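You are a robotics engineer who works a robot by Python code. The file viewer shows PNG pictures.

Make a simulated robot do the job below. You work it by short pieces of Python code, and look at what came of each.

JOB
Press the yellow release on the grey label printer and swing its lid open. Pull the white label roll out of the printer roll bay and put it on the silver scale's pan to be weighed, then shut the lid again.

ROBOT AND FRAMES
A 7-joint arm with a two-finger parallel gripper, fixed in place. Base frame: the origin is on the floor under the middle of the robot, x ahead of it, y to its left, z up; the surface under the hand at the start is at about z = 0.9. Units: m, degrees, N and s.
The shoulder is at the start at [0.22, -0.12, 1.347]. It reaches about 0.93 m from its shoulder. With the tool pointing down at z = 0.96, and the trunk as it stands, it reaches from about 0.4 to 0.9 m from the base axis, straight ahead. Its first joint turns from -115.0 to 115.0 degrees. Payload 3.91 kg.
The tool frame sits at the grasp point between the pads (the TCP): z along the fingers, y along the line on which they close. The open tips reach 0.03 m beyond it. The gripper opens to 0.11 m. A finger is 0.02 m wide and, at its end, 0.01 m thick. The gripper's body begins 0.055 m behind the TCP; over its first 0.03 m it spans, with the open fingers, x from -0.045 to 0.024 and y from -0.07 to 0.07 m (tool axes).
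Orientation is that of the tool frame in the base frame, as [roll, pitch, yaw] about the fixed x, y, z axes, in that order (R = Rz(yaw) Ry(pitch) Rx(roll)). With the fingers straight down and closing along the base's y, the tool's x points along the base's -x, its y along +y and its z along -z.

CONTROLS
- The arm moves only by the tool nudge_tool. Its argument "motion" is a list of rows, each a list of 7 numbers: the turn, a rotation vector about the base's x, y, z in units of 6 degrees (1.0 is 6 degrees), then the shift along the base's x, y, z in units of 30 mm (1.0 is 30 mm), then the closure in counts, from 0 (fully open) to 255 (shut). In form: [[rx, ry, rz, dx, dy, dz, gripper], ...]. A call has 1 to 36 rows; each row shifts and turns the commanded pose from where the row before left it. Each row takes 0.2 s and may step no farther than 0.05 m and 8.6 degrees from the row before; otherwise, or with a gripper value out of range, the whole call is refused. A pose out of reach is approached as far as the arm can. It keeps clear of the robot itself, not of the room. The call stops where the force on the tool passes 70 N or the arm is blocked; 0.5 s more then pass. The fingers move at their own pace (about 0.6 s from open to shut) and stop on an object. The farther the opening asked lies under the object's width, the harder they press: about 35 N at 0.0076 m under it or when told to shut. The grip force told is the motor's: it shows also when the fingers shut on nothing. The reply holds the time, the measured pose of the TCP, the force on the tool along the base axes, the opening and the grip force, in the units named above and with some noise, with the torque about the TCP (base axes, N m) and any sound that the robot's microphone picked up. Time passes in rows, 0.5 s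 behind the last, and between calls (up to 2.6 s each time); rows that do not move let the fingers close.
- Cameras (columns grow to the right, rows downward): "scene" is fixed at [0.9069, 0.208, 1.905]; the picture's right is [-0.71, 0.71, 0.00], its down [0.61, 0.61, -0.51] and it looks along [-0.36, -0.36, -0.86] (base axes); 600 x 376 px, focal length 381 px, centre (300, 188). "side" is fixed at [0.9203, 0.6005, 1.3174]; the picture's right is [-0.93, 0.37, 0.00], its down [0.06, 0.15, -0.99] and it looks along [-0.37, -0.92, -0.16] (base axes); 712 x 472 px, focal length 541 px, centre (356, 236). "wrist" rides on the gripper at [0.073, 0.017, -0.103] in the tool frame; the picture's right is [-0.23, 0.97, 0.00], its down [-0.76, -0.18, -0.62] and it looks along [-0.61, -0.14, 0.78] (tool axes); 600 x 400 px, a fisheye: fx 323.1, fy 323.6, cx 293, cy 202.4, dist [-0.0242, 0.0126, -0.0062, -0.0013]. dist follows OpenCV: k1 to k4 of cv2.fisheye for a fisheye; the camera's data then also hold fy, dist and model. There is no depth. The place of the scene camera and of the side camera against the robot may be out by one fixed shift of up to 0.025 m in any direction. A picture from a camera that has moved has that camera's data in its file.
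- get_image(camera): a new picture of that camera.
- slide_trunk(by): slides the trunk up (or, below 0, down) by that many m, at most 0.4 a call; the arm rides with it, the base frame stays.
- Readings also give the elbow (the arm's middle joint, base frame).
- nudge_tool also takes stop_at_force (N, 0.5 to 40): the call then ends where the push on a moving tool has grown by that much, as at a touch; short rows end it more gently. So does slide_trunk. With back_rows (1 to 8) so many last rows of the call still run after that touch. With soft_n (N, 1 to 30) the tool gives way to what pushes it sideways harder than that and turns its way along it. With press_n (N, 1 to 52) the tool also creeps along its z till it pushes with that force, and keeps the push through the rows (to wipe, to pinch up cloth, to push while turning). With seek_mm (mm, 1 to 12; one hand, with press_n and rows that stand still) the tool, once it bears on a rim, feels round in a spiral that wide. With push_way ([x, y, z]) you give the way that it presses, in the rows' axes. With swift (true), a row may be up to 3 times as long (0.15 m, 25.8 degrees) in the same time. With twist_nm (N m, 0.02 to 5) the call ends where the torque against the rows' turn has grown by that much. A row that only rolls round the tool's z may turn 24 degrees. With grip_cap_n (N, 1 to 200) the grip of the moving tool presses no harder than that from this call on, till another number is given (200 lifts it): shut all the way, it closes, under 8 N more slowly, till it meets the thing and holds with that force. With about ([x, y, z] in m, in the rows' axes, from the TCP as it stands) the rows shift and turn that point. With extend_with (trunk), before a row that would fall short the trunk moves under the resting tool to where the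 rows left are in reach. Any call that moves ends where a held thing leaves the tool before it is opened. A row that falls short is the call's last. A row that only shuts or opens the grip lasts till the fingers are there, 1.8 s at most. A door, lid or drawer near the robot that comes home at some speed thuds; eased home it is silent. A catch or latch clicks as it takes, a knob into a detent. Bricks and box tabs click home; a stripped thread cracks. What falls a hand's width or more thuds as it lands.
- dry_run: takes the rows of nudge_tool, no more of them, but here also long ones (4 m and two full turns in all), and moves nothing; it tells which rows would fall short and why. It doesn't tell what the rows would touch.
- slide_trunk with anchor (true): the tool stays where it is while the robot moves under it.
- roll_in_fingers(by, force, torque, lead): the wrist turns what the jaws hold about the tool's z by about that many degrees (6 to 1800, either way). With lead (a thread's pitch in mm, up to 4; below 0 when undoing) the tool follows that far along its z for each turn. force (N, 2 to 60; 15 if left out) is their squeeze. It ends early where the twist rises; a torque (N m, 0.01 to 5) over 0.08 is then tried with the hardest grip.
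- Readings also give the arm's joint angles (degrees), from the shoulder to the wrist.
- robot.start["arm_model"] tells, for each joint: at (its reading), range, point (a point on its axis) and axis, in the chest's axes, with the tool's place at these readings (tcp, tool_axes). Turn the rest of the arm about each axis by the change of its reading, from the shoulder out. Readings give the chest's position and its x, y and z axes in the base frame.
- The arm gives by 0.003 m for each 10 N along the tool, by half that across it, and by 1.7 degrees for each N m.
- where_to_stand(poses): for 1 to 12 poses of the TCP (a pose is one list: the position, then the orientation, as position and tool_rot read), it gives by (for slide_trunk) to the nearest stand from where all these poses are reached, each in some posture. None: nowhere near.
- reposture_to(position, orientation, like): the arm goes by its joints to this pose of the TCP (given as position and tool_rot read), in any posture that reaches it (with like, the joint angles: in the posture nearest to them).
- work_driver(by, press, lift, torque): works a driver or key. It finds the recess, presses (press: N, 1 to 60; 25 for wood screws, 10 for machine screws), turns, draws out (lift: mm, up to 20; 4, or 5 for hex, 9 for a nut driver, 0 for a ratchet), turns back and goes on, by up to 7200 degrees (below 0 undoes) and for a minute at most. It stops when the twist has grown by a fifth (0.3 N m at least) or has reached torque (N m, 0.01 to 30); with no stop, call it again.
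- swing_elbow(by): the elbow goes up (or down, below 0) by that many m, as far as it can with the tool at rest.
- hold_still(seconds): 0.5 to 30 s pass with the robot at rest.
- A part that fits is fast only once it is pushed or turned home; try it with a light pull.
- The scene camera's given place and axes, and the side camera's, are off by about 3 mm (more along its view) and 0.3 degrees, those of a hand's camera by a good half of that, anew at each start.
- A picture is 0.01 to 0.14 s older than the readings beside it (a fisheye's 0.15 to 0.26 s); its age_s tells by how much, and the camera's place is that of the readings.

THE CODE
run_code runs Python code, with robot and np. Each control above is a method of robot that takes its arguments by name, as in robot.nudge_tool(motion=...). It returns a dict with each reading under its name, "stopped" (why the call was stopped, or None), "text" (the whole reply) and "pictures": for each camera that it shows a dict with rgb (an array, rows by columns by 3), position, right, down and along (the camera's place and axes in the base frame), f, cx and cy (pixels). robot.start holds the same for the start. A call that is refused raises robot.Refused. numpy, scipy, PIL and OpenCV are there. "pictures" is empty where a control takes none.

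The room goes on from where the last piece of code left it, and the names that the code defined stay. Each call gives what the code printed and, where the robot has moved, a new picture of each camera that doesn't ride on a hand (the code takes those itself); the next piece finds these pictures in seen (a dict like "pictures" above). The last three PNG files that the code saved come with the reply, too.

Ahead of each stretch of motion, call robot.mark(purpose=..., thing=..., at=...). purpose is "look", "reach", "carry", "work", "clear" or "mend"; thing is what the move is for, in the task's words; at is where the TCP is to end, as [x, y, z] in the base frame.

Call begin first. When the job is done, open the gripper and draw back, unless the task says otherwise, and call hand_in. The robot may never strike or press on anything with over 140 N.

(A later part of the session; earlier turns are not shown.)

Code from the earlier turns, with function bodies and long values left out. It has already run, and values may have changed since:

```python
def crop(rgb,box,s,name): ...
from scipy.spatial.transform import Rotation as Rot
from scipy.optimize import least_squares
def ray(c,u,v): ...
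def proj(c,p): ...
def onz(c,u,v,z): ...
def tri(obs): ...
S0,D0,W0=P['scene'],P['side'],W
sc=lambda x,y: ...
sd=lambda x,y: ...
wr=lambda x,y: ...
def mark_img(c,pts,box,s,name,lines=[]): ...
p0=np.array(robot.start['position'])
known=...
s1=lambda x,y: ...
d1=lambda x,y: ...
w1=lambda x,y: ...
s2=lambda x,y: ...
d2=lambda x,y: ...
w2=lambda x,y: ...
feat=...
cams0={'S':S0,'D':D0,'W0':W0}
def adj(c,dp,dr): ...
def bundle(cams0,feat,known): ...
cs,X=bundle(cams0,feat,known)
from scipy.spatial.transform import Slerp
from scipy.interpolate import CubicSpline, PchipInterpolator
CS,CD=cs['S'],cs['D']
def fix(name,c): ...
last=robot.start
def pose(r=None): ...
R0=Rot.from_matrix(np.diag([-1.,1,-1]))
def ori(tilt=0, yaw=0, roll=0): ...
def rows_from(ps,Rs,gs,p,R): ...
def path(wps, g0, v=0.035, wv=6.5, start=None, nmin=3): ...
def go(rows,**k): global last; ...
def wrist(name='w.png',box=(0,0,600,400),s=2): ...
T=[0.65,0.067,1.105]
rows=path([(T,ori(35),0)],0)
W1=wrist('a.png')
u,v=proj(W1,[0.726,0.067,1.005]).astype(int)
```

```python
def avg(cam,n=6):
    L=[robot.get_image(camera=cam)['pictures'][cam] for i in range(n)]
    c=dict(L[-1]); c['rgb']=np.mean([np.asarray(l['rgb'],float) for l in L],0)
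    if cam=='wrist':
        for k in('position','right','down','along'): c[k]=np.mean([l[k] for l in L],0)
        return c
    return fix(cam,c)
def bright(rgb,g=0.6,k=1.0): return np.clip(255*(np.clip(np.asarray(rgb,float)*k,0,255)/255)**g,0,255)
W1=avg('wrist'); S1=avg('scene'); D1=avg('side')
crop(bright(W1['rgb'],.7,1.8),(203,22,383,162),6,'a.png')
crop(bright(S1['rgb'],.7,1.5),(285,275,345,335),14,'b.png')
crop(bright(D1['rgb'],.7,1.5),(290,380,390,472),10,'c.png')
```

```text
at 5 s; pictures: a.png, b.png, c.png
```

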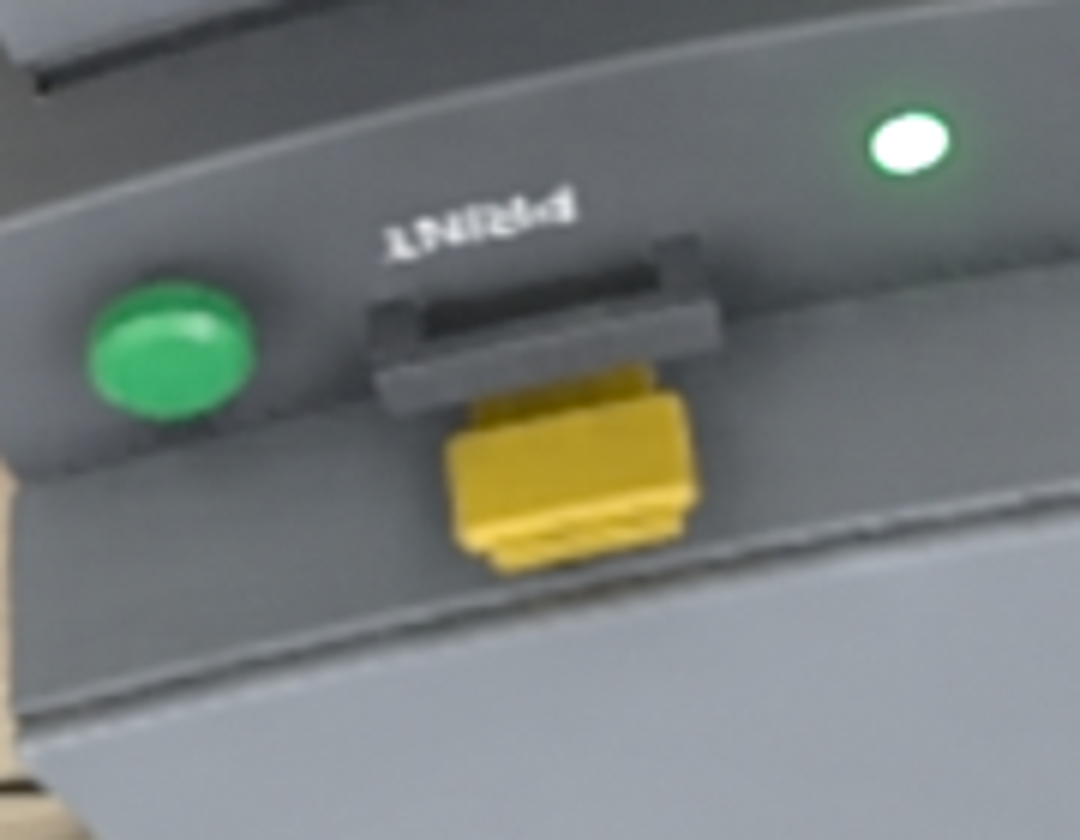

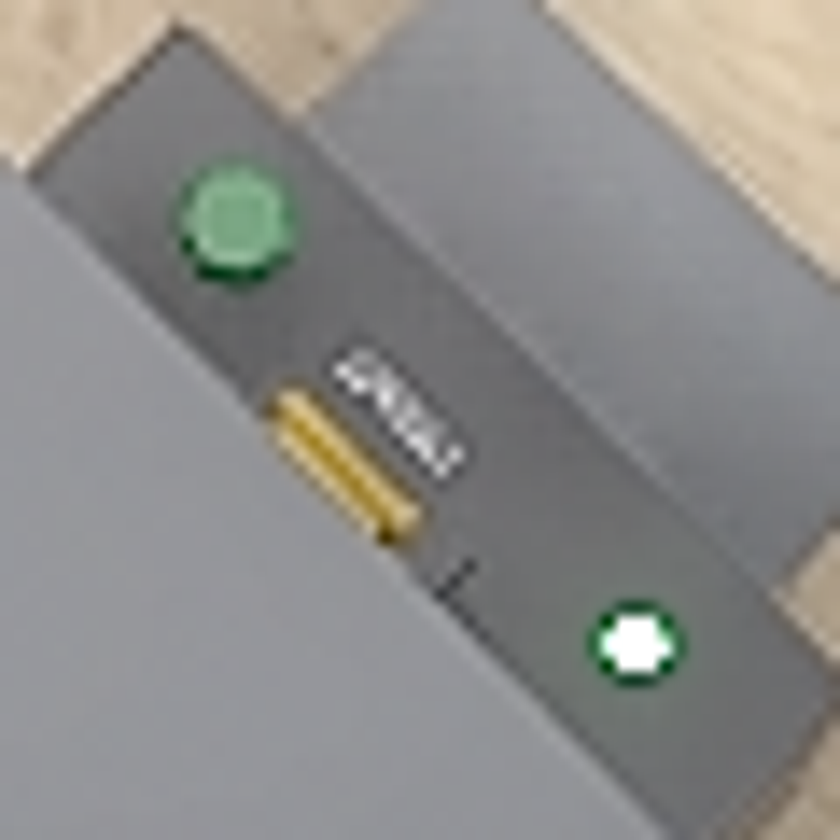

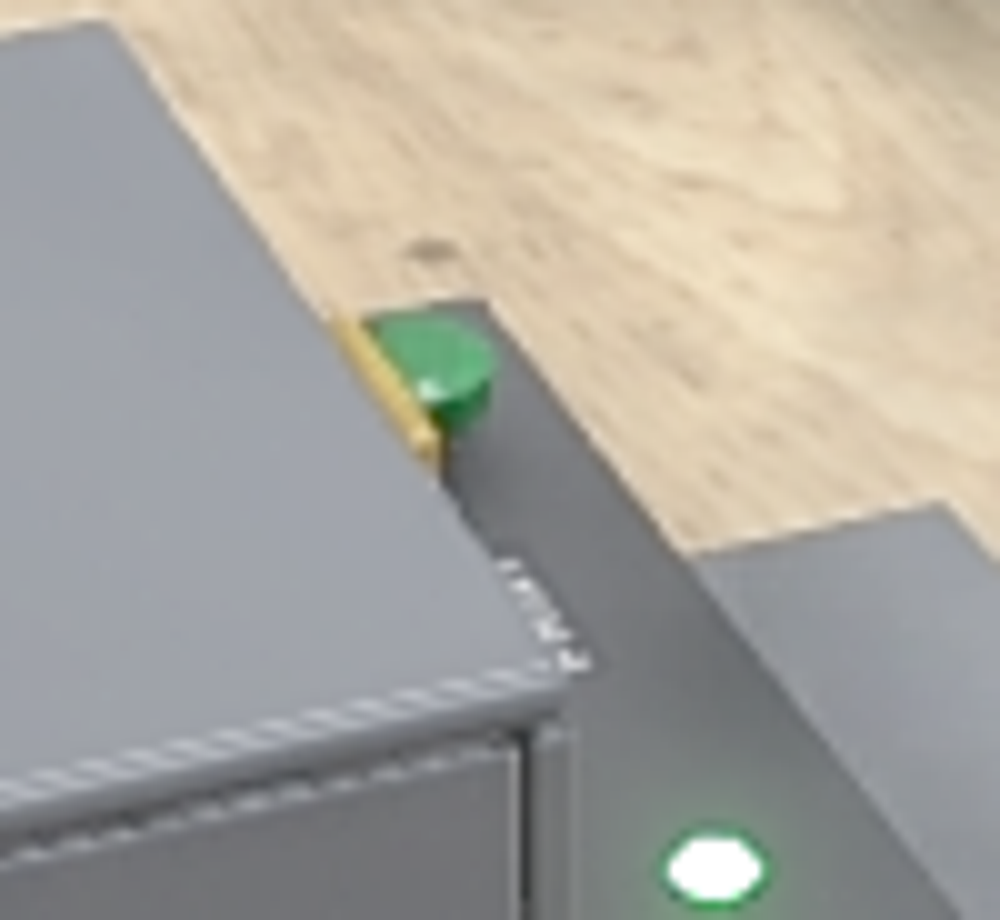

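```python
cams0['W1']=W1
a=lambda x,y:('W1',203+x/6,22+y/6); b=lambda x,y:('S',285+x/14,275+y/14); c_=lambda x,y:('D',290+x/10,380+y/10); a2=lambda x,y:('W1',x/2,y/2)
feat['led']+= [a(910,143)]; feat['green']=[b(238,220),c_(432,355),a(171,368)]
feat['lidFR']+=[a(20,748)]; feat['lidFL']+=[a2(809,211)]; feat['lidBR']+=[a2(526,407)]
feat['deckFR']+=[a2(359,135)]; feat['deckFL']+=[a2(785,38)]
feat['yTR']=[b(296,385),c_(352,316),a(456,530)]
feat['yTL']=[b(424,514),c_(440,436),a(697,482)]
feat['keepL']=[b(472,558),a(718,307)]
cs,X=bundle(cams0,feat,known); CS,CD=cs['S'],cs['D']
for k,v in X.items(): print(k,v)
def onx(c,u,v,x):
    o,d=ray(c,u,v); return o+d*(x-o[0])/d[0]
def ony(c,u,v,y):
    o,d=ray(c,u,v); return o+d*(y-o[1])/d[1]
xx=(X['yTR'][0]+X['yTL'][0])/2
for uv in[(445,440),(683,390)]: print('btn bottom',onx(cs['W1'],*a(*uv)[1:],xx))
for uv in[(495,575),(683,535),(470,552),(697,503)]: print('btn top back',onz(cs['W1'],*a(*uv)[1:],X['yTR'][2]))
for uv in[(368,305),(697,237),(20,485),(1060,250)]: print('deck',onz(cs['W1'],*a(*uv)[1:],X['deckFR'][2]))
for uv in[(378,378),(392,420),(720,345)]: print('keep',onz(cs['W1'],*a(*uv)[1:],X['keepL'][2]))
```

```text
cost 13.581842030040708 [-0.0123 -0.0061 -0.003   0.0004  0.0003  0.001   0.0028  0.0014  0.0049
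 -0.0006 -0.0004 -0.0011  0.0003 -0.0002 -0.0024 -0.0003  0.0007 -0.0025
 -0.0025 -0.0012  0.0048]
lidFR [ 0.7366 -0.0091  1.0286]
lidFL [0.7363 0.1473 1.0285]
lidBR [ 0.9037 -0.0095  1.0291]
led [0.7095 0.1193 0.9854]
green [0.7079 0.0248 0.9966]
deckFR [ 0.6877 -0.0093  0.9832]
deckFL [0.6883 0.1483 0.9835]
trayFR [0.6325 0.012  0.9544]
trayFL [0.6332 0.1268 0.9553]
box75a [ 0.6342 -0.6827  1.0239]
box75b [ 0.5695 -0.6824  1.0231]
box75c [ 0.6253 -0.8746  1.0252]
box75d [ 0.5599 -0.8705  1.0253]
box66a [ 0.5003 -0.6789  1.0236]
box66b [ 0.4358 -0.685   1.024 ]
box66c [ 0.5204 -0.8685  1.0261]
box72a [ 0.508  -0.2319  1.0252]
box72b [ 0.441  -0.2339  1.0253]
box72c [ 0.5142 -0.4259  1.0264]
box72d [ 0.449  -0.4266  1.0272]
box72base [ 0.5064 -0.2337  0.9001]
scalebtn [ 0.4516 -0.6053  0.9184]
scalelogo [ 0.6273 -0.5474  0.9193]
yTR [0.7263 0.0542 1.0186]
yTL [0.7264 0.0841 1.0191]
keepL [0.7211 0.0915 0.9968]
btn bottom [0.7264 0.0544 1.0046]
btn bottom [0.7264 0.0849 1.0048]
btn top back [0.7384 0.0565 1.0186]
btn top back [0.7383 0.081  1.0186]
btn top back [0.7318 0.0547 1.0186]
btn top back [0.7316 0.0836 1.0186]
deck [0.7216 0.0475 0.9832]
deck [0.7227 0.0911 0.9832]
deck [ 0.7396 -0.0098  0.9832]
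deck [0.7385 0.1402 0.9832]
keep [0.7204 0.0479 0.9968]
keep [0.7297 0.0473 0.9968]
keep [0.729  0.0909 0.9968]
at 5 s; pictures: none, as the robot has not moved
```

```python
def edge_off(t): # upper leading edge of the fingertips from the TCP
    return ori(t).apply([-0.009,0,0.03])
T=np.array([0.716,0.069,1.0132])-edge_off(50)
robot.mark(purpose='reach',thing='yellow release on the grey label printer',at=list(map(float,T)))
rows=path([(T+[-0.012,0,0.018],ori(47),255),(T,ori(50),255)],0,v=0.02,wv=4)
print(len(rows)); go(rows)
W2=avg('wrist'); S2=avg('scene'); D2=avg('side')
crop(bright(W2['rgb'],.7,1.5),(150,30,450,250),4,'a.png')
crop(bright(S2['rgb'],.7,1.5),(270,250,370,340),10,'b.png')
crop(bright(D2['rgb'],.7,1.5),(280,330,460,472),6,'c.png')
p,R=pose(); print(T,p+R.apply([-0.009,0,0.03]))
```

```text
7
time_s: 6.6
position: [0.6844, 0.0684, 1.0225]
tool_rot: [179.9, 50.5, 179.8]
ft_force: [-0.8, -0.5, -0.3]
moment: [-0.03, 0.03, -0.01]
width: 0.0
finger_force: 27.5
joint angles: [-55.5, 66.2, -25.2, 124.0, 21.1, -44.4, 32.2]
elbow: [0.4404, 0.1688, 1.4677]
joints allow a turn about the tool's z of: [250.0, -190.0]
trunk travel left (down, up): [-0.922, 0.068]
chest position: [0.2212, -0.0006, 1.3462]
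chest axes: [[1.0, 0.0, -0.0009], [0.0, 1.0, 0.0], [0.0009, 0.0, 1.0]]
[0.6872 0.069  1.0256] [0.7133 0.0684 1.0104]
at 7 s; pictures: scene, side, a.png, b.png, c.png
```

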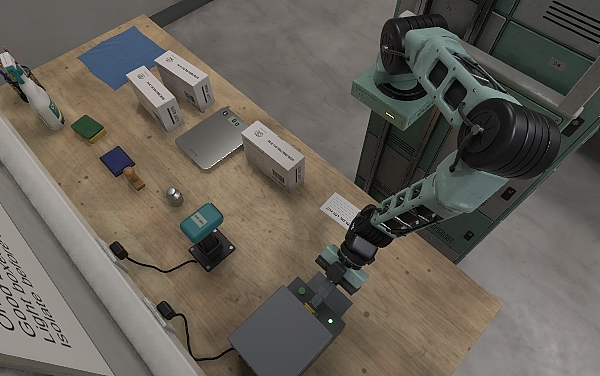

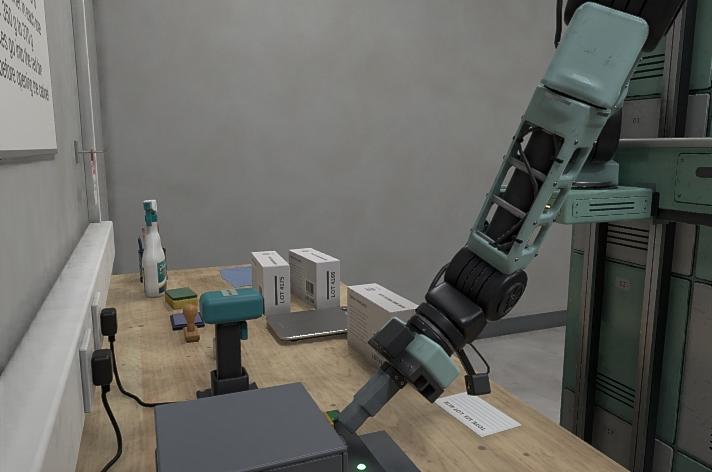

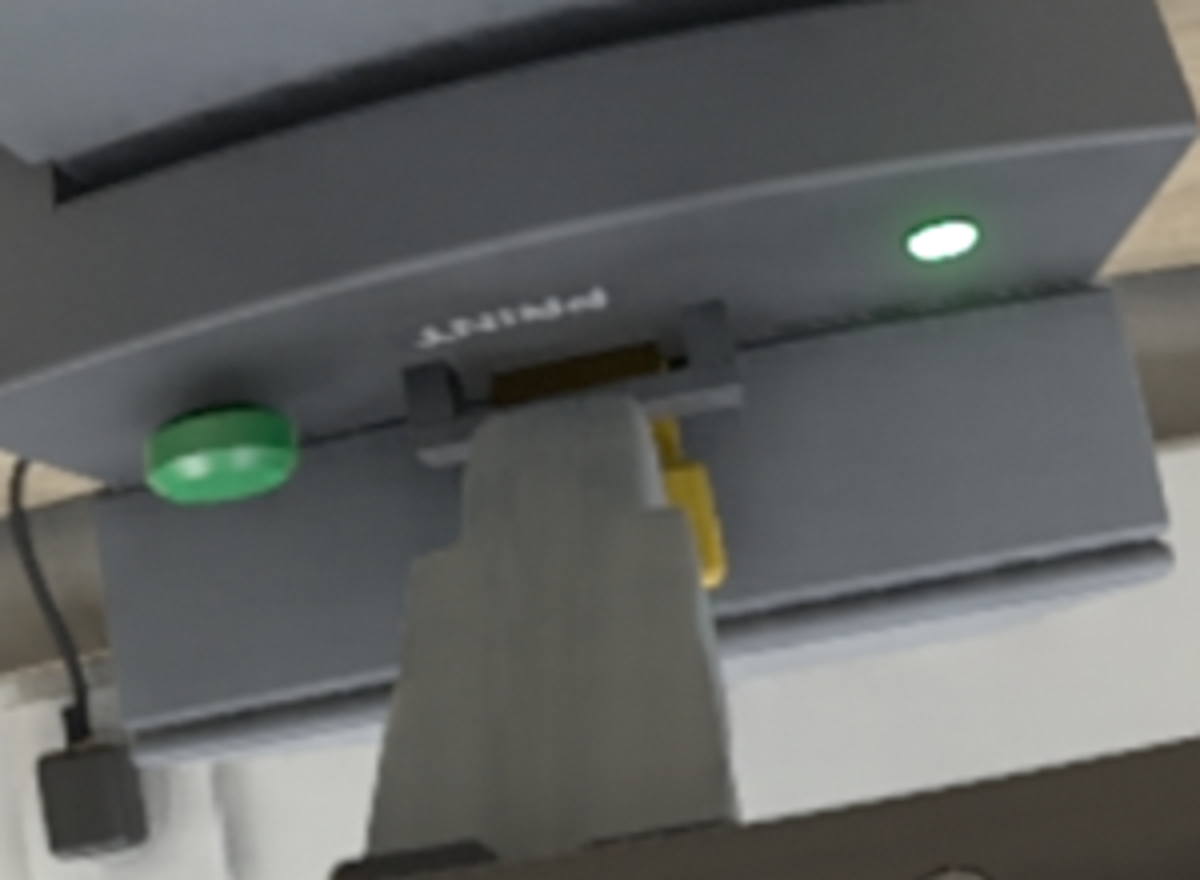

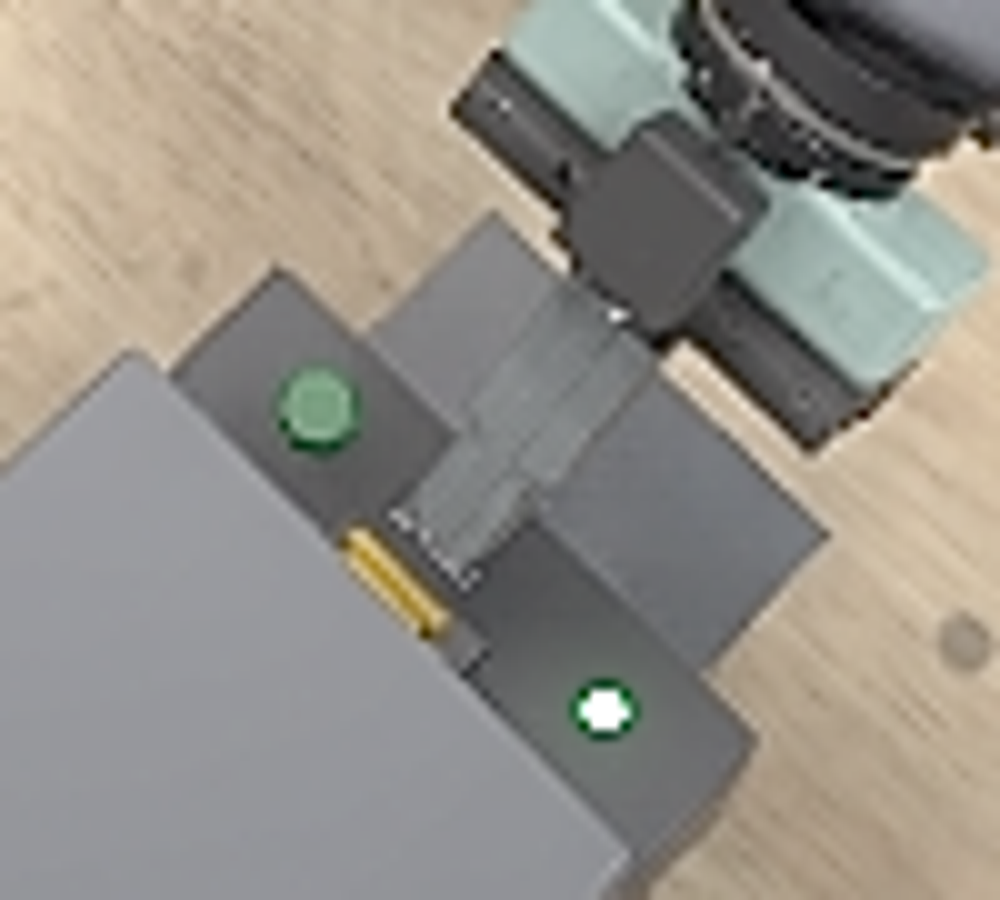

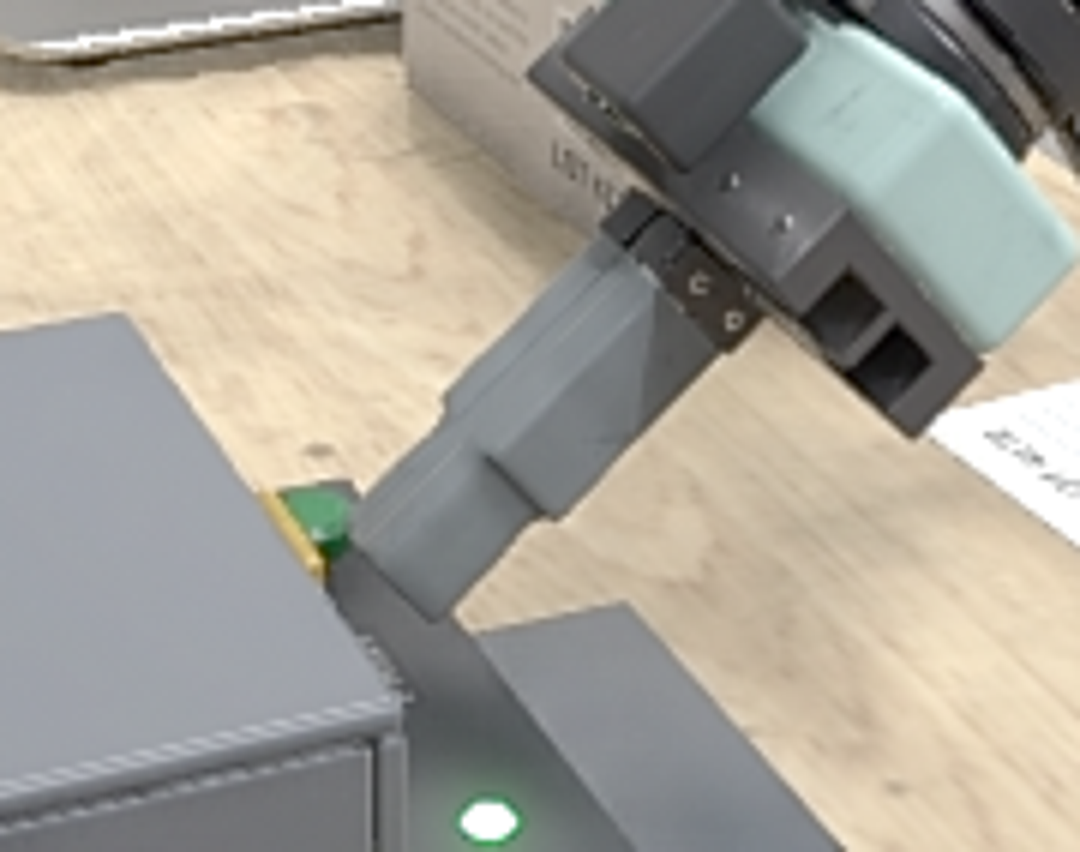

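```python
ps,Rs=pose(robot.start)
Mc=lambda c:np.array([c['right'],c['down'],c['along']]).T
Rtc=Rs.inv()*Rot.from_matrix(Mc(W0)); ptc=Rs.inv().apply(W0['position']-ps)
def pose_cam(c):
    R=Rot.from_matrix(Mc(c))*Rtc.inv(); return c['position']-R.apply(ptc),R
for c in(W1,W2):
    p,R=pose_cam(c); print(p,R.as_euler('xyz',degrees=True))
cams0['W2']=W2
e=lambda x,y:('W2',150+x/4,30+y/4)
feat['led']+=[e(942,239)]; feat['green']+=[e(225,476)]; feat['deckFL']+=[e(1197,124)]; feat['yTL']+=[e(726,576)]; feat['keepL']+=[e(740,385)]; feat['lidFL']+=[e(1176,562)]
p,R=pose_cam(W2)
known+=[('D',p+R.apply([-.0092,.0085,.03]),280+362/6,330+553/6),('D',p+R.apply([.0092,.0085,.03]),280+437/6,330+623/6),('S',p+R.apply([-.0092,0,.03]),270+432/10,250+538/10)]
cs,X=bundle(cams0,feat,known); CS,CD=cs['S'],cs['D']
for k,v in X.items(): print(k,v)
for n,q,u,v in known[-3:]: print(proj(cs[n],q)-[u,v])
print(onx(cs['W2'],*e(705,462)[1:],X['yTL'][0]))
```

```text
[0.6495 0.0676 1.1071] [ 179.9151   34.7526 -179.9832]
[0.6848 0.0681 1.0244] [179.8933  50.3631 179.8056]
cost 28.894712759231304 [-0.01   -0.0048 -0.0034  0.0006  0.0001  0.0009  0.0012  0.0033  0.0031
 -0.0007 -0.0002 -0.001   0.0006  0.0013 -0.0042  0.0002  0.0003 -0.0034
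 -0.0012 -0.005   0.0051]
lidFR [ 0.7365 -0.0097  1.0274]
lidFL [0.7366 0.1479 1.0271]
lidBR [ 0.9043 -0.0105  1.0276]
led [0.7095 0.119  0.9835]
green [0.7078 0.0239 0.9946]
deckFR [ 0.6874 -0.0099  0.9817]
deckFL [0.6895 0.1489 0.9803]
trayFR [0.632  0.0118 0.9528]
trayFL [0.633  0.1267 0.9533]
box75a [ 0.6325 -0.6855  1.0225]
box75b [ 0.5675 -0.685   1.0217]
box75c [ 0.6231 -0.8788  1.0237]
box75d [ 0.5574 -0.8748  1.0237]
box66a [ 0.498  -0.6814  1.0223]
box66b [ 0.4331 -0.6874  1.0228]
box66c [ 0.5176 -0.8727  1.0246]
box72a [ 0.5069 -0.2323  1.0243]
box72b [ 0.4397 -0.2342  1.0245]
box72c [ 0.5128 -0.4271  1.0253]
box72d [ 0.4473 -0.4277  1.0262]
box72base [ 0.5049 -0.2345  0.8986]
scalebtn [ 0.4491 -0.6073  0.9169]
scalelogo [ 0.6257 -0.5494  0.9176]
yTR [0.7264 0.054  1.0174]
yTL [0.7264 0.0837 1.0181]
keepL [0.7222 0.0906 0.9943]
[2.3842 0.7761]
[-0.2228 -1.0393]
[ 0.786  -0.3786]
[0.7264 0.0837 1.0026]
at 7 s; pictures: none, as the robot has not moved
```

```python
robot.mark(purpose='work',thing='yellow release on the grey label printer',at=[0.706,0.069,1.024])
rows=[[0,0,0,d/30,0.1/30,0,255] for d in(4,4,3,2,2,2,2,2)]
go(rows,stop_at_force=12)
def look(wb=(100,0,500,300),sb=(210,230,390,376),db=(110,240,470,472),ws=3,ss=6,ds=3):
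    global Wn,Sn,Dn
    Wn=avg('wrist',4); Sn=avg('scene',4); Dn=avg('side',4)
    crop(bright(Wn['rgb'],.7,1.3),wb,ws,'a.png')
    crop(bright(Sn['rgb'],.7,1.3),sb,ss,'b.png')
    crop(bright(Dn['rgb'],.7,1.3),db,ds,'c.png')
    p,R=pose_cam(Wn); print('now',p,R.as_euler('xyz',degrees=True),'edge',p+R.apply([-0.009,0,0.03]))
look()
```

```text
time_s: 8.4
position: [0.7023, 0.0689, 1.0257]
tool_rot: [-179.9, 50.1, 179.8]
ft_force: [-8.0, -0.3, 0.5]
moment: [0.0, 0.09, 0.01]
width: 0.0
finger_force: 27.1
joint angles: [-53.9, 66.3, -25.7, 121.1, 20.0, -42.0, 31.4]
elbow: [0.4472, 0.1634, 1.4706]
joints allow a turn about the tool's z of: [250.0, -190.0]
trunk travel left (down, up): [-0.922, 0.068]
chest position: [0.2208, -0.0007, 1.3463]
chest axes: [[1.0, 0.0, -0.0006], [0.0, 1.0, 0.0001], [0.0006, -0.0001, 1.0]]
now [0.7037 0.0686 1.025 ] [179.9478  50.1541 179.7416] edge [0.7325 0.0685 1.0127]
at 8 s; pictures: scene, side, a.png, b.png, c.png
```

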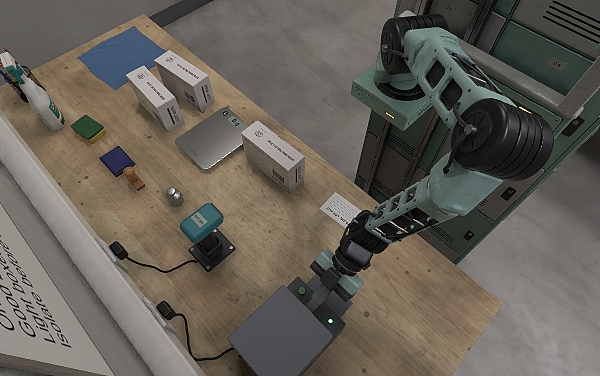

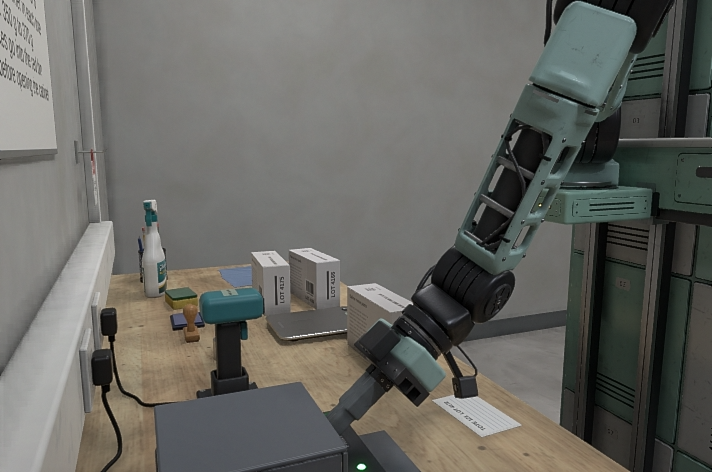

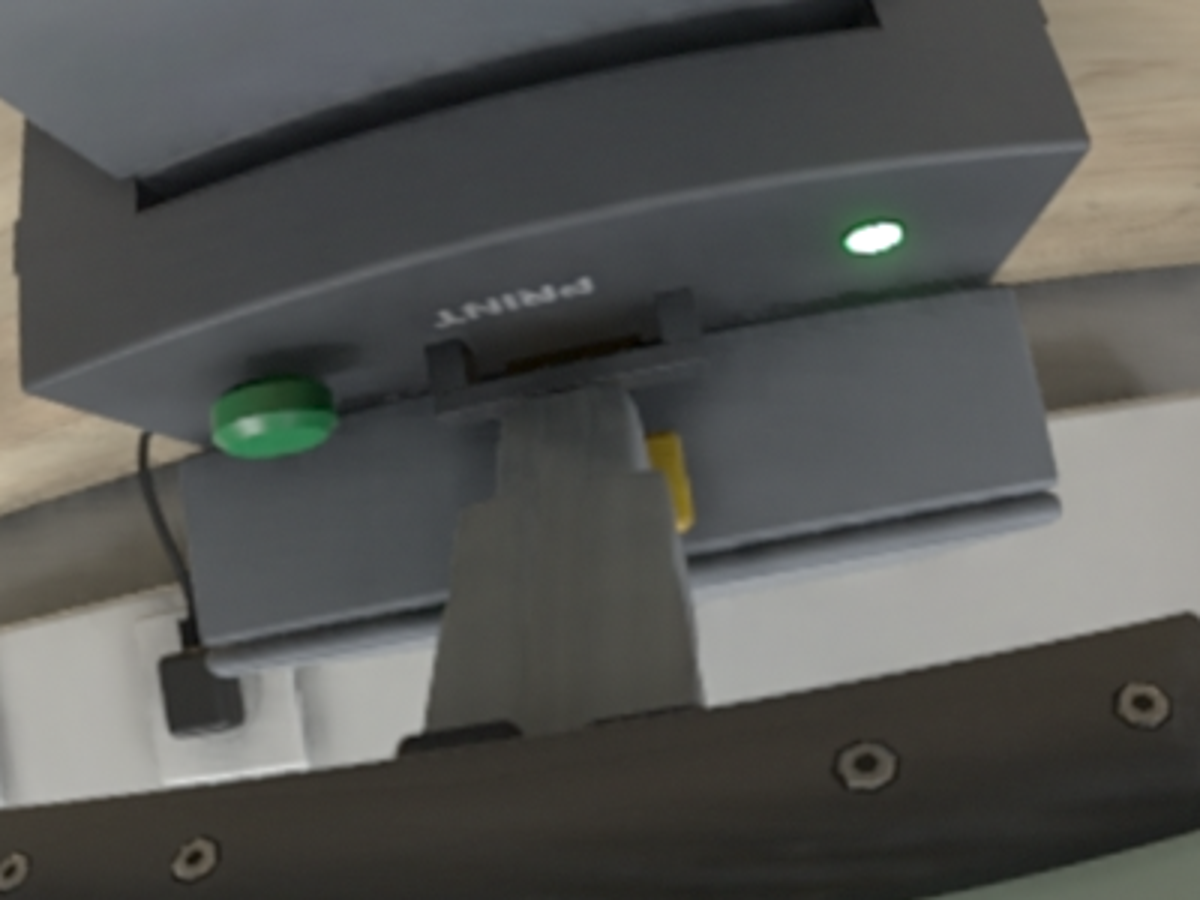

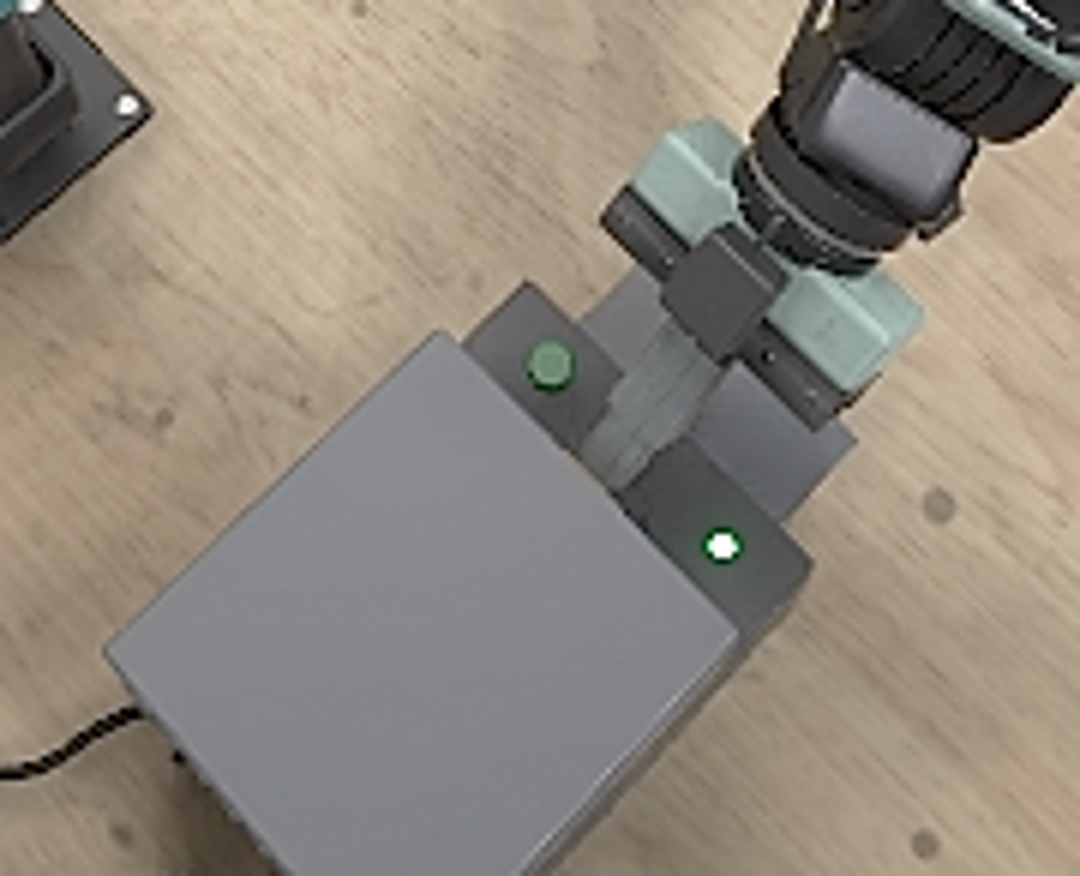

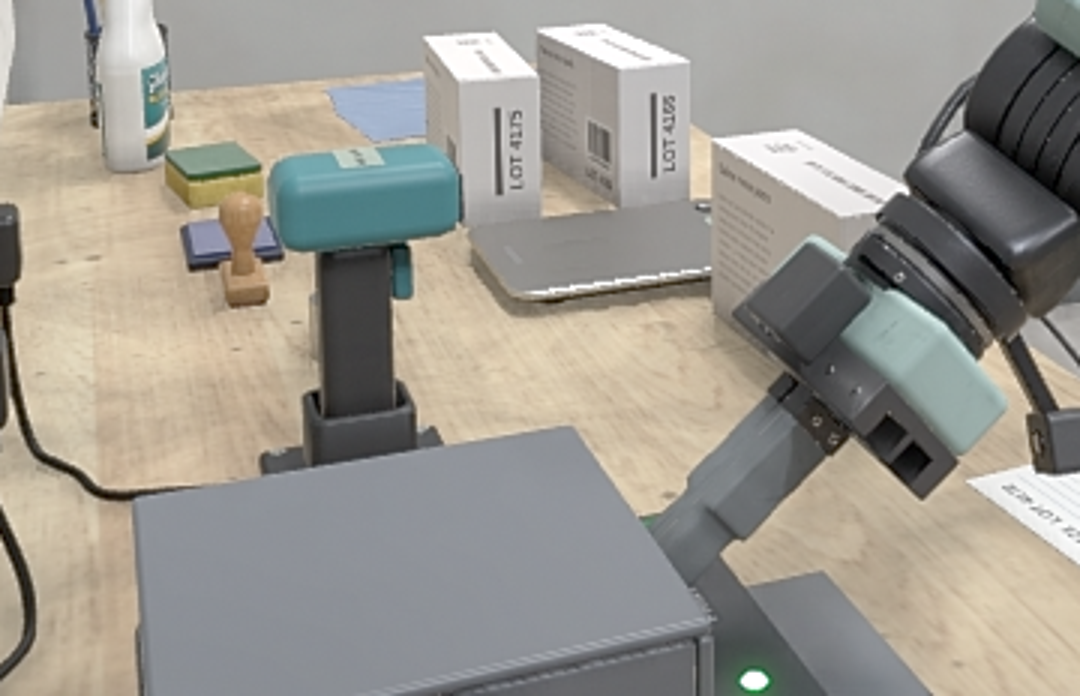

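```python
crop(bright(Sn['rgb'],.6,1.8),(215,325,285,376),14,'a.png')
crop(bright(Dn['rgb'],.6,1.8),(130,392,210,472),12,'b.png')
print(tri([(CS,239.7,356.2),(CD,156.3,449.3)]))
for z in(0.98,0.99,1.0,1.01,1.02): print(onz(CS,239.7,356.2,z),proj(CD,onz(CS,239.7,356.2,z)))
```

```text
(array([0.9071, 0.031 , 0.9988]), array([0.001, 0.001]))
[0.9084 0.0274 0.98  ] [154.9975 464.2611]
[0.9082 0.0293 0.99  ] [154.6233 456.5127]
[0.9081 0.0312 1.    ] [154.2446 448.6733]
[0.908  0.0331 1.01  ] [153.8616 440.7414]
[0.9079 0.0351 1.02  ] [153.4739 432.7152]
at 8 s; pictures: a.png, b.png
```

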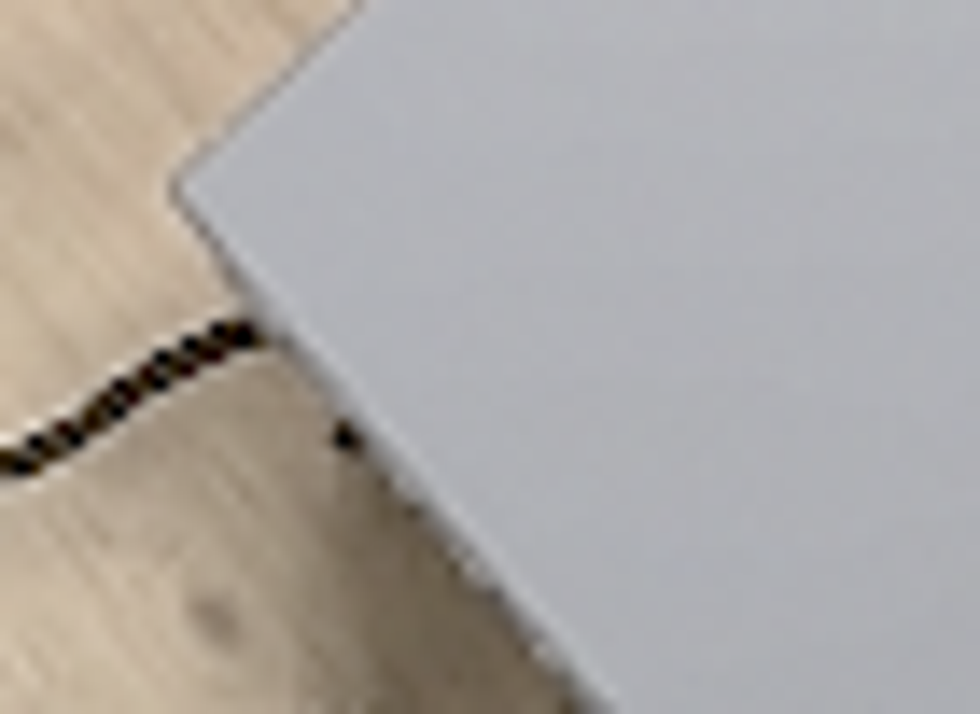

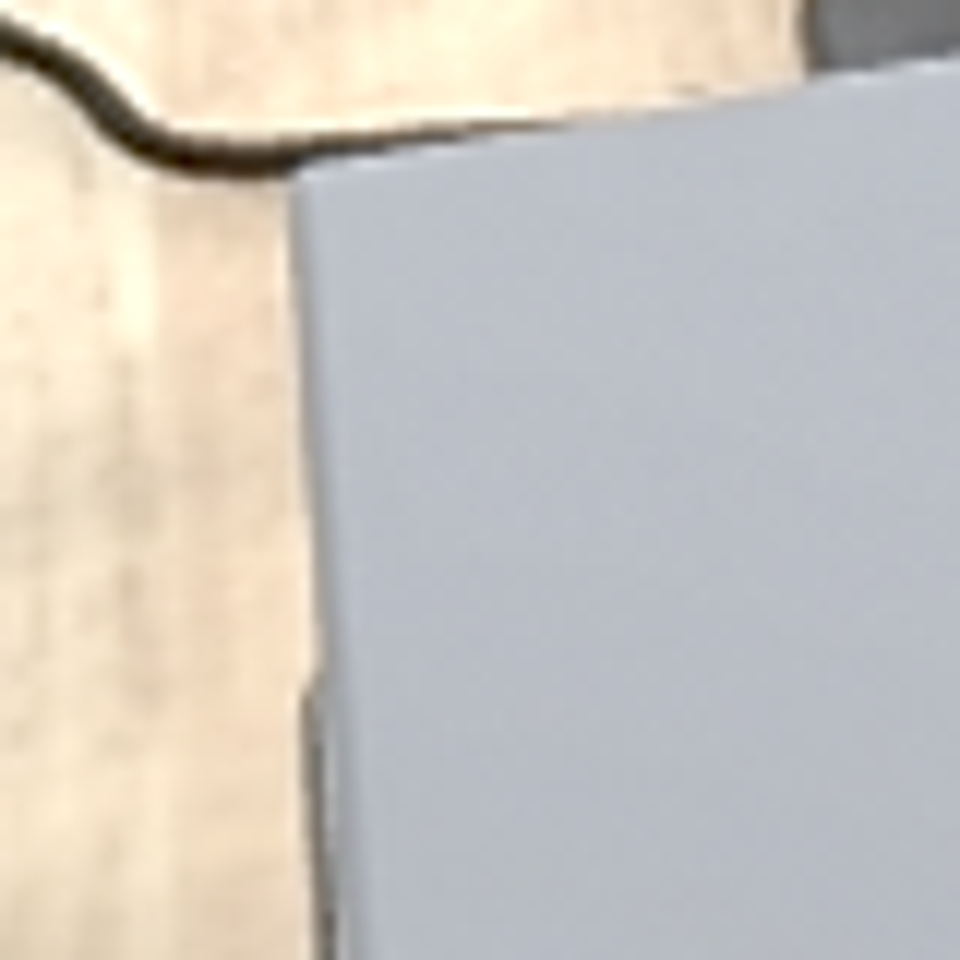

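```python
H=np.array([0.904,0.069,0.987])
def lidrot(q,ang,H_=None):
    H_=H if H_ is None else H_
    return H_+Rot.from_euler('y',ang,degrees=True).apply(np.array(q)-H_)
p,R=pose_cam(Wn); e0=p+R.apply([-0.009,0,0.03])
angs=[0.3,1,2,3.5,5,6.5,8,9]
ps=[lidrot(e0+[0.001,0,0],a_)-e0+p for a_ in angs]
robot.mark(purpose='work',thing='lid of the grey label printer',at=list(map(float,ps[-1])))
go(rows_from(ps,[R]*len(ps),[255]*len(ps),p,R),stop_at_force=10)
look()
```

```text
time_s: 10.5
position: [0.7086, 0.0694, 1.053]
tool_rot: [-179.9, 50.2, 179.8]
ft_force: [-10.4, -2.3, 3.0]
moment: [0.0, 0.06, -0.05]
width: 0.0
finger_force: 27.6
joint angles: [-53.8, 62.1, -26.8, 122.4, 18.7, -39.7, 30.1]
elbow: [0.4401, 0.1513, 1.4957]
joints allow a turn about the tool's z of: [260.0, -200.0]
trunk travel left (down, up): [-0.922, 0.068]
chest position: [0.2207, -0.0007, 1.3466]
chest axes: [[1.0, 0.0, -0.0004], [0.0, 1.0, 0.0001], [0.0004, -0.0001, 1.0]]
now [0.7098 0.0686 1.0524] [179.9774  50.1929 179.6917] edge [0.7386 0.0684 1.0401]
at 11 s; pictures: scene, side, a.png, b.png, c.png
```

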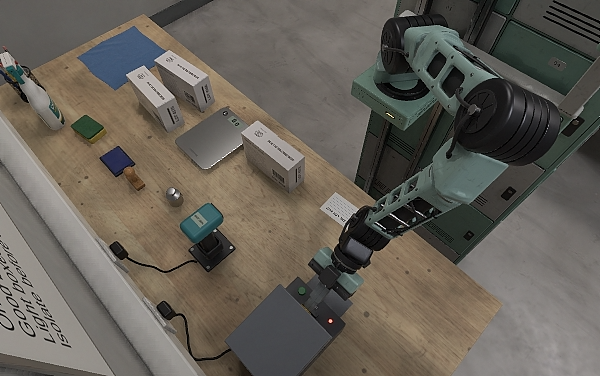

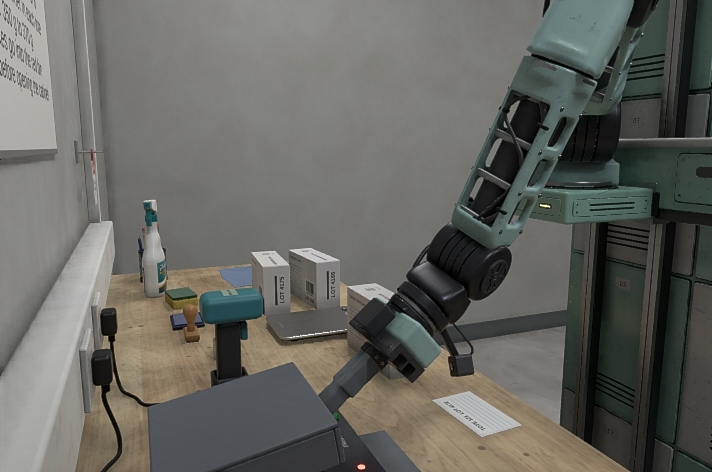

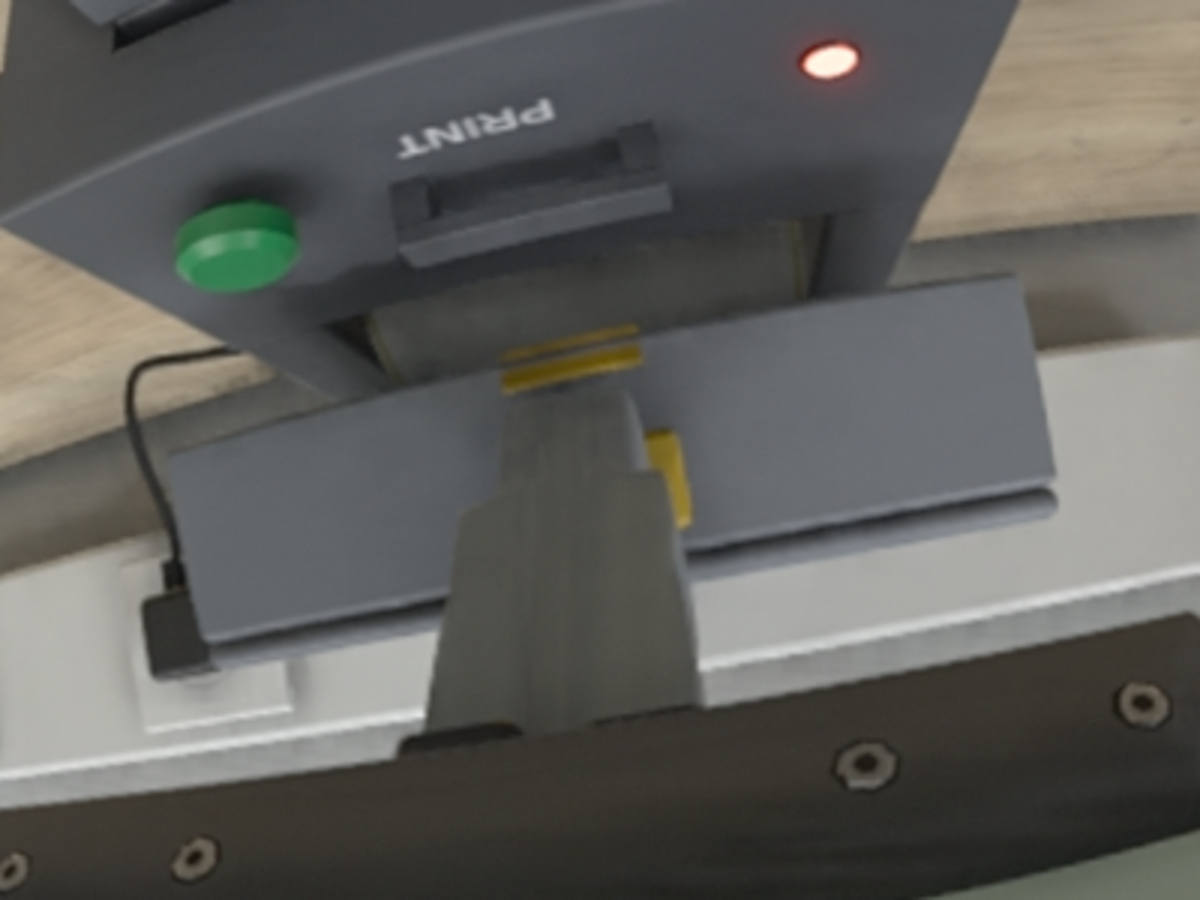

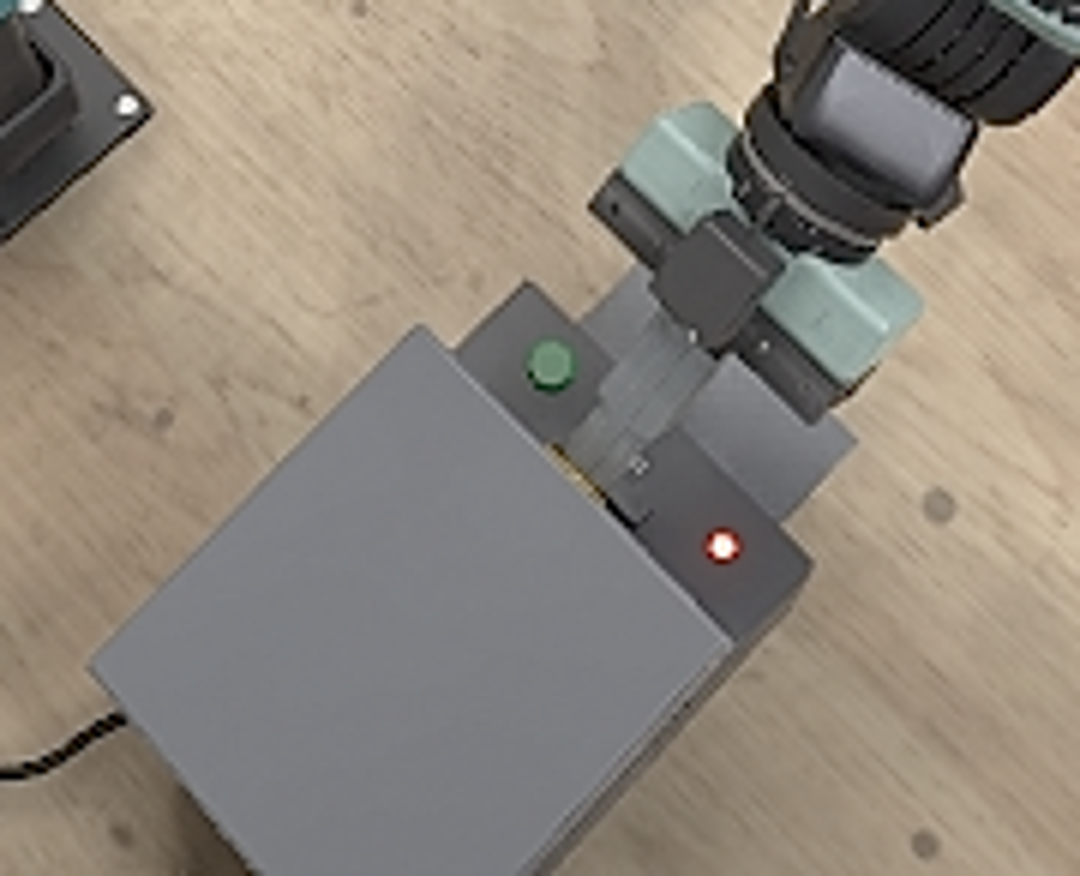

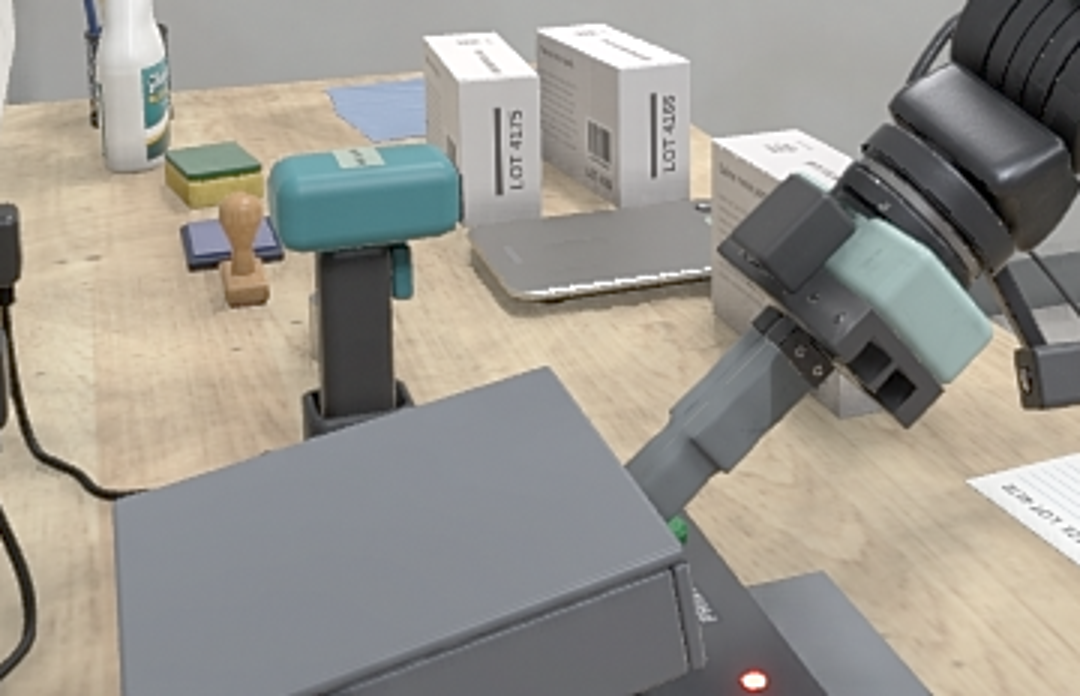

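```python
sb=lambda x,y:(CS,210+x/6,230+y/6); db=lambda x,y:(CD,110+x/3,240+y/3)
A0=[tri([sb(439,328),db(573,426)]),tri([sb(738,634),db(713,622)]),tri([sb(102,650),db(133,497)])]
A1=[tri([sb(417,322),db(547,366)]),tri([sb(732,644),db(684,553)]),tri([sb(88,665),db(113,501)])]
for x,y in zip(A0,A1): print(x,y)
def fit_h(A0,sets):
    def r(x):
        return np.concatenate([ (lidrot(a_[0],x[2+i],np.array([x[0],0,x[1]]))-b_[0])[[0,2]] for i,A in enumerate(sets) for a_,b_ in zip(A0,A) if b_ is not None])*1000
    s=least_squares(r,[.904,.987]+[20]*len(sets),x_scale=[.001,.001]+[1]*len(sets)); print(s.x,s.fun); return s.x
fit_h(A0,[A1])
for t in (15,20,25,30):
    q=lidrot([0.7325,0.069,1.003],105)-ori(t).apply([0,0,0.03])
    p,R=pose()
    print(t,q,robot.dry_run(motion=rows_from([q],[ori(t)],[255],p,R))['text'])
```

```text
(array([ 0.7364, -0.0101,  1.0274]), array([0.0006, 0.0006])) (array([ 0.7461, -0.011 ,  1.0546]), array([0.0001, 0.0001]))
(array([0.7364, 0.1478, 1.0274]), array([0.0007, 0.0007])) (array([0.7462, 0.15  , 1.0546]), array([0.0001, 0.0001]))
(array([ 0.9047, -0.01  ,  1.0284]), array([0.0004, 0.0004])) (array([ 0.9115, -0.0096,  1.0283]), array([0.0005, 0.0005]))
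[0.9074 0.983  9.3453] [-0.264   0.0348 -0.2597  0.0485  0.5237 -0.0833]
15 [0.9561 0.069  1.1775] every row is in reach
20 [0.9536 0.069  1.1767] every row is in reach
25 [0.9512 0.069  1.1757] every row is in reach
30 [0.9488 0.069  1.1745] every row is in reach
at 11 s; pictures: scene, side
```

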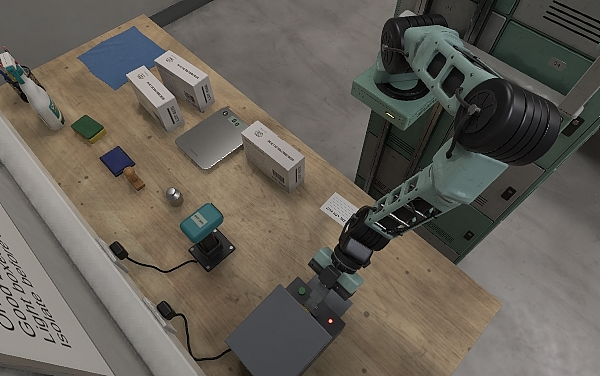

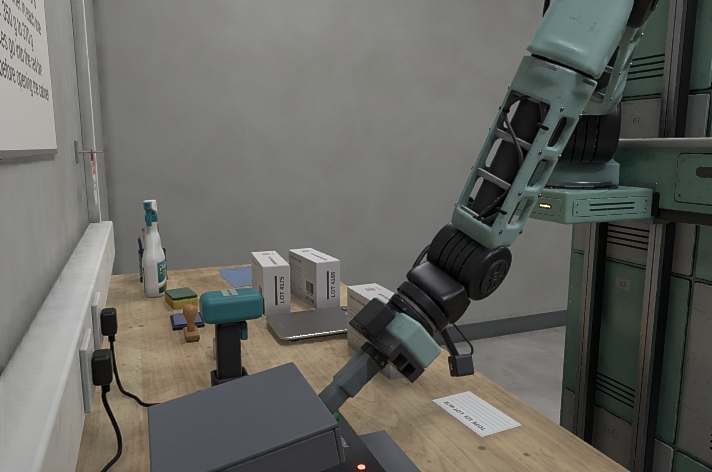

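```python
def lineY(o1,o2):
    (a1,d1_),(a2_,d2_)=ray(*o1),ray(*o2)
    t=np.linalg.solve(np.array([d1_[[0,2]],-d2_[[0,2]]]).T,(a2_-a1)[[0,2]]); return (a1+t[0]*d1_), (a2_+t[1]*d2_)
print('trunk front top',lineY((CS,590/3,150+678/3),(CD,105/2,944/2)))
print('trunk back top',lineY((CS,490/3,150+678/3),(CD,0/2,752/2)))
print('sign low',lineY((CS,335/3,150+678/3),(CD,112/2,298/2)))
print('plug',tri([(CS,490/3,150+475/3),(CD,203/2,705/2)]))
print('scanner',tri([(CS,598/3,150+208/3),(CD,458/2,585/2)]))
print('wall from wrist',lineY((cs['W1'],980/2,298/2),(CD,0/2,752/2)),lineY((cs['W1'],0,572/2),(CD,105/2,944/2)))
```

```text
trunk front top (array([0.9965, 0.0004, 1.0164]), array([0.9965, 0.0672, 1.0164]))
trunk back top (array([ 1.0295, -0.0207,  1.1145]), array([1.0295, 0.0644, 1.1145]))
sign low (array([ 1.0486, -0.0168,  1.3076]), array([ 1.0486, -0.6091,  1.3076]))
plug (array([ 0.9641, -0.1525,  1.047 ]), array([0., 0.]))
scanner (array([ 0.7816, -0.2518,  1.0841]), array([0.0007, 0.0007]))
wall from wrist (array([1.1468, 0.4374, 0.9206]), array([ 1.1468, -0.4545,  0.9206])) (array([ 0.9751, -0.7953,  1.0894]), array([0.9751, 0.1971, 1.0894]))
at 11 s; pictures: none, as the robot has not moved
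```

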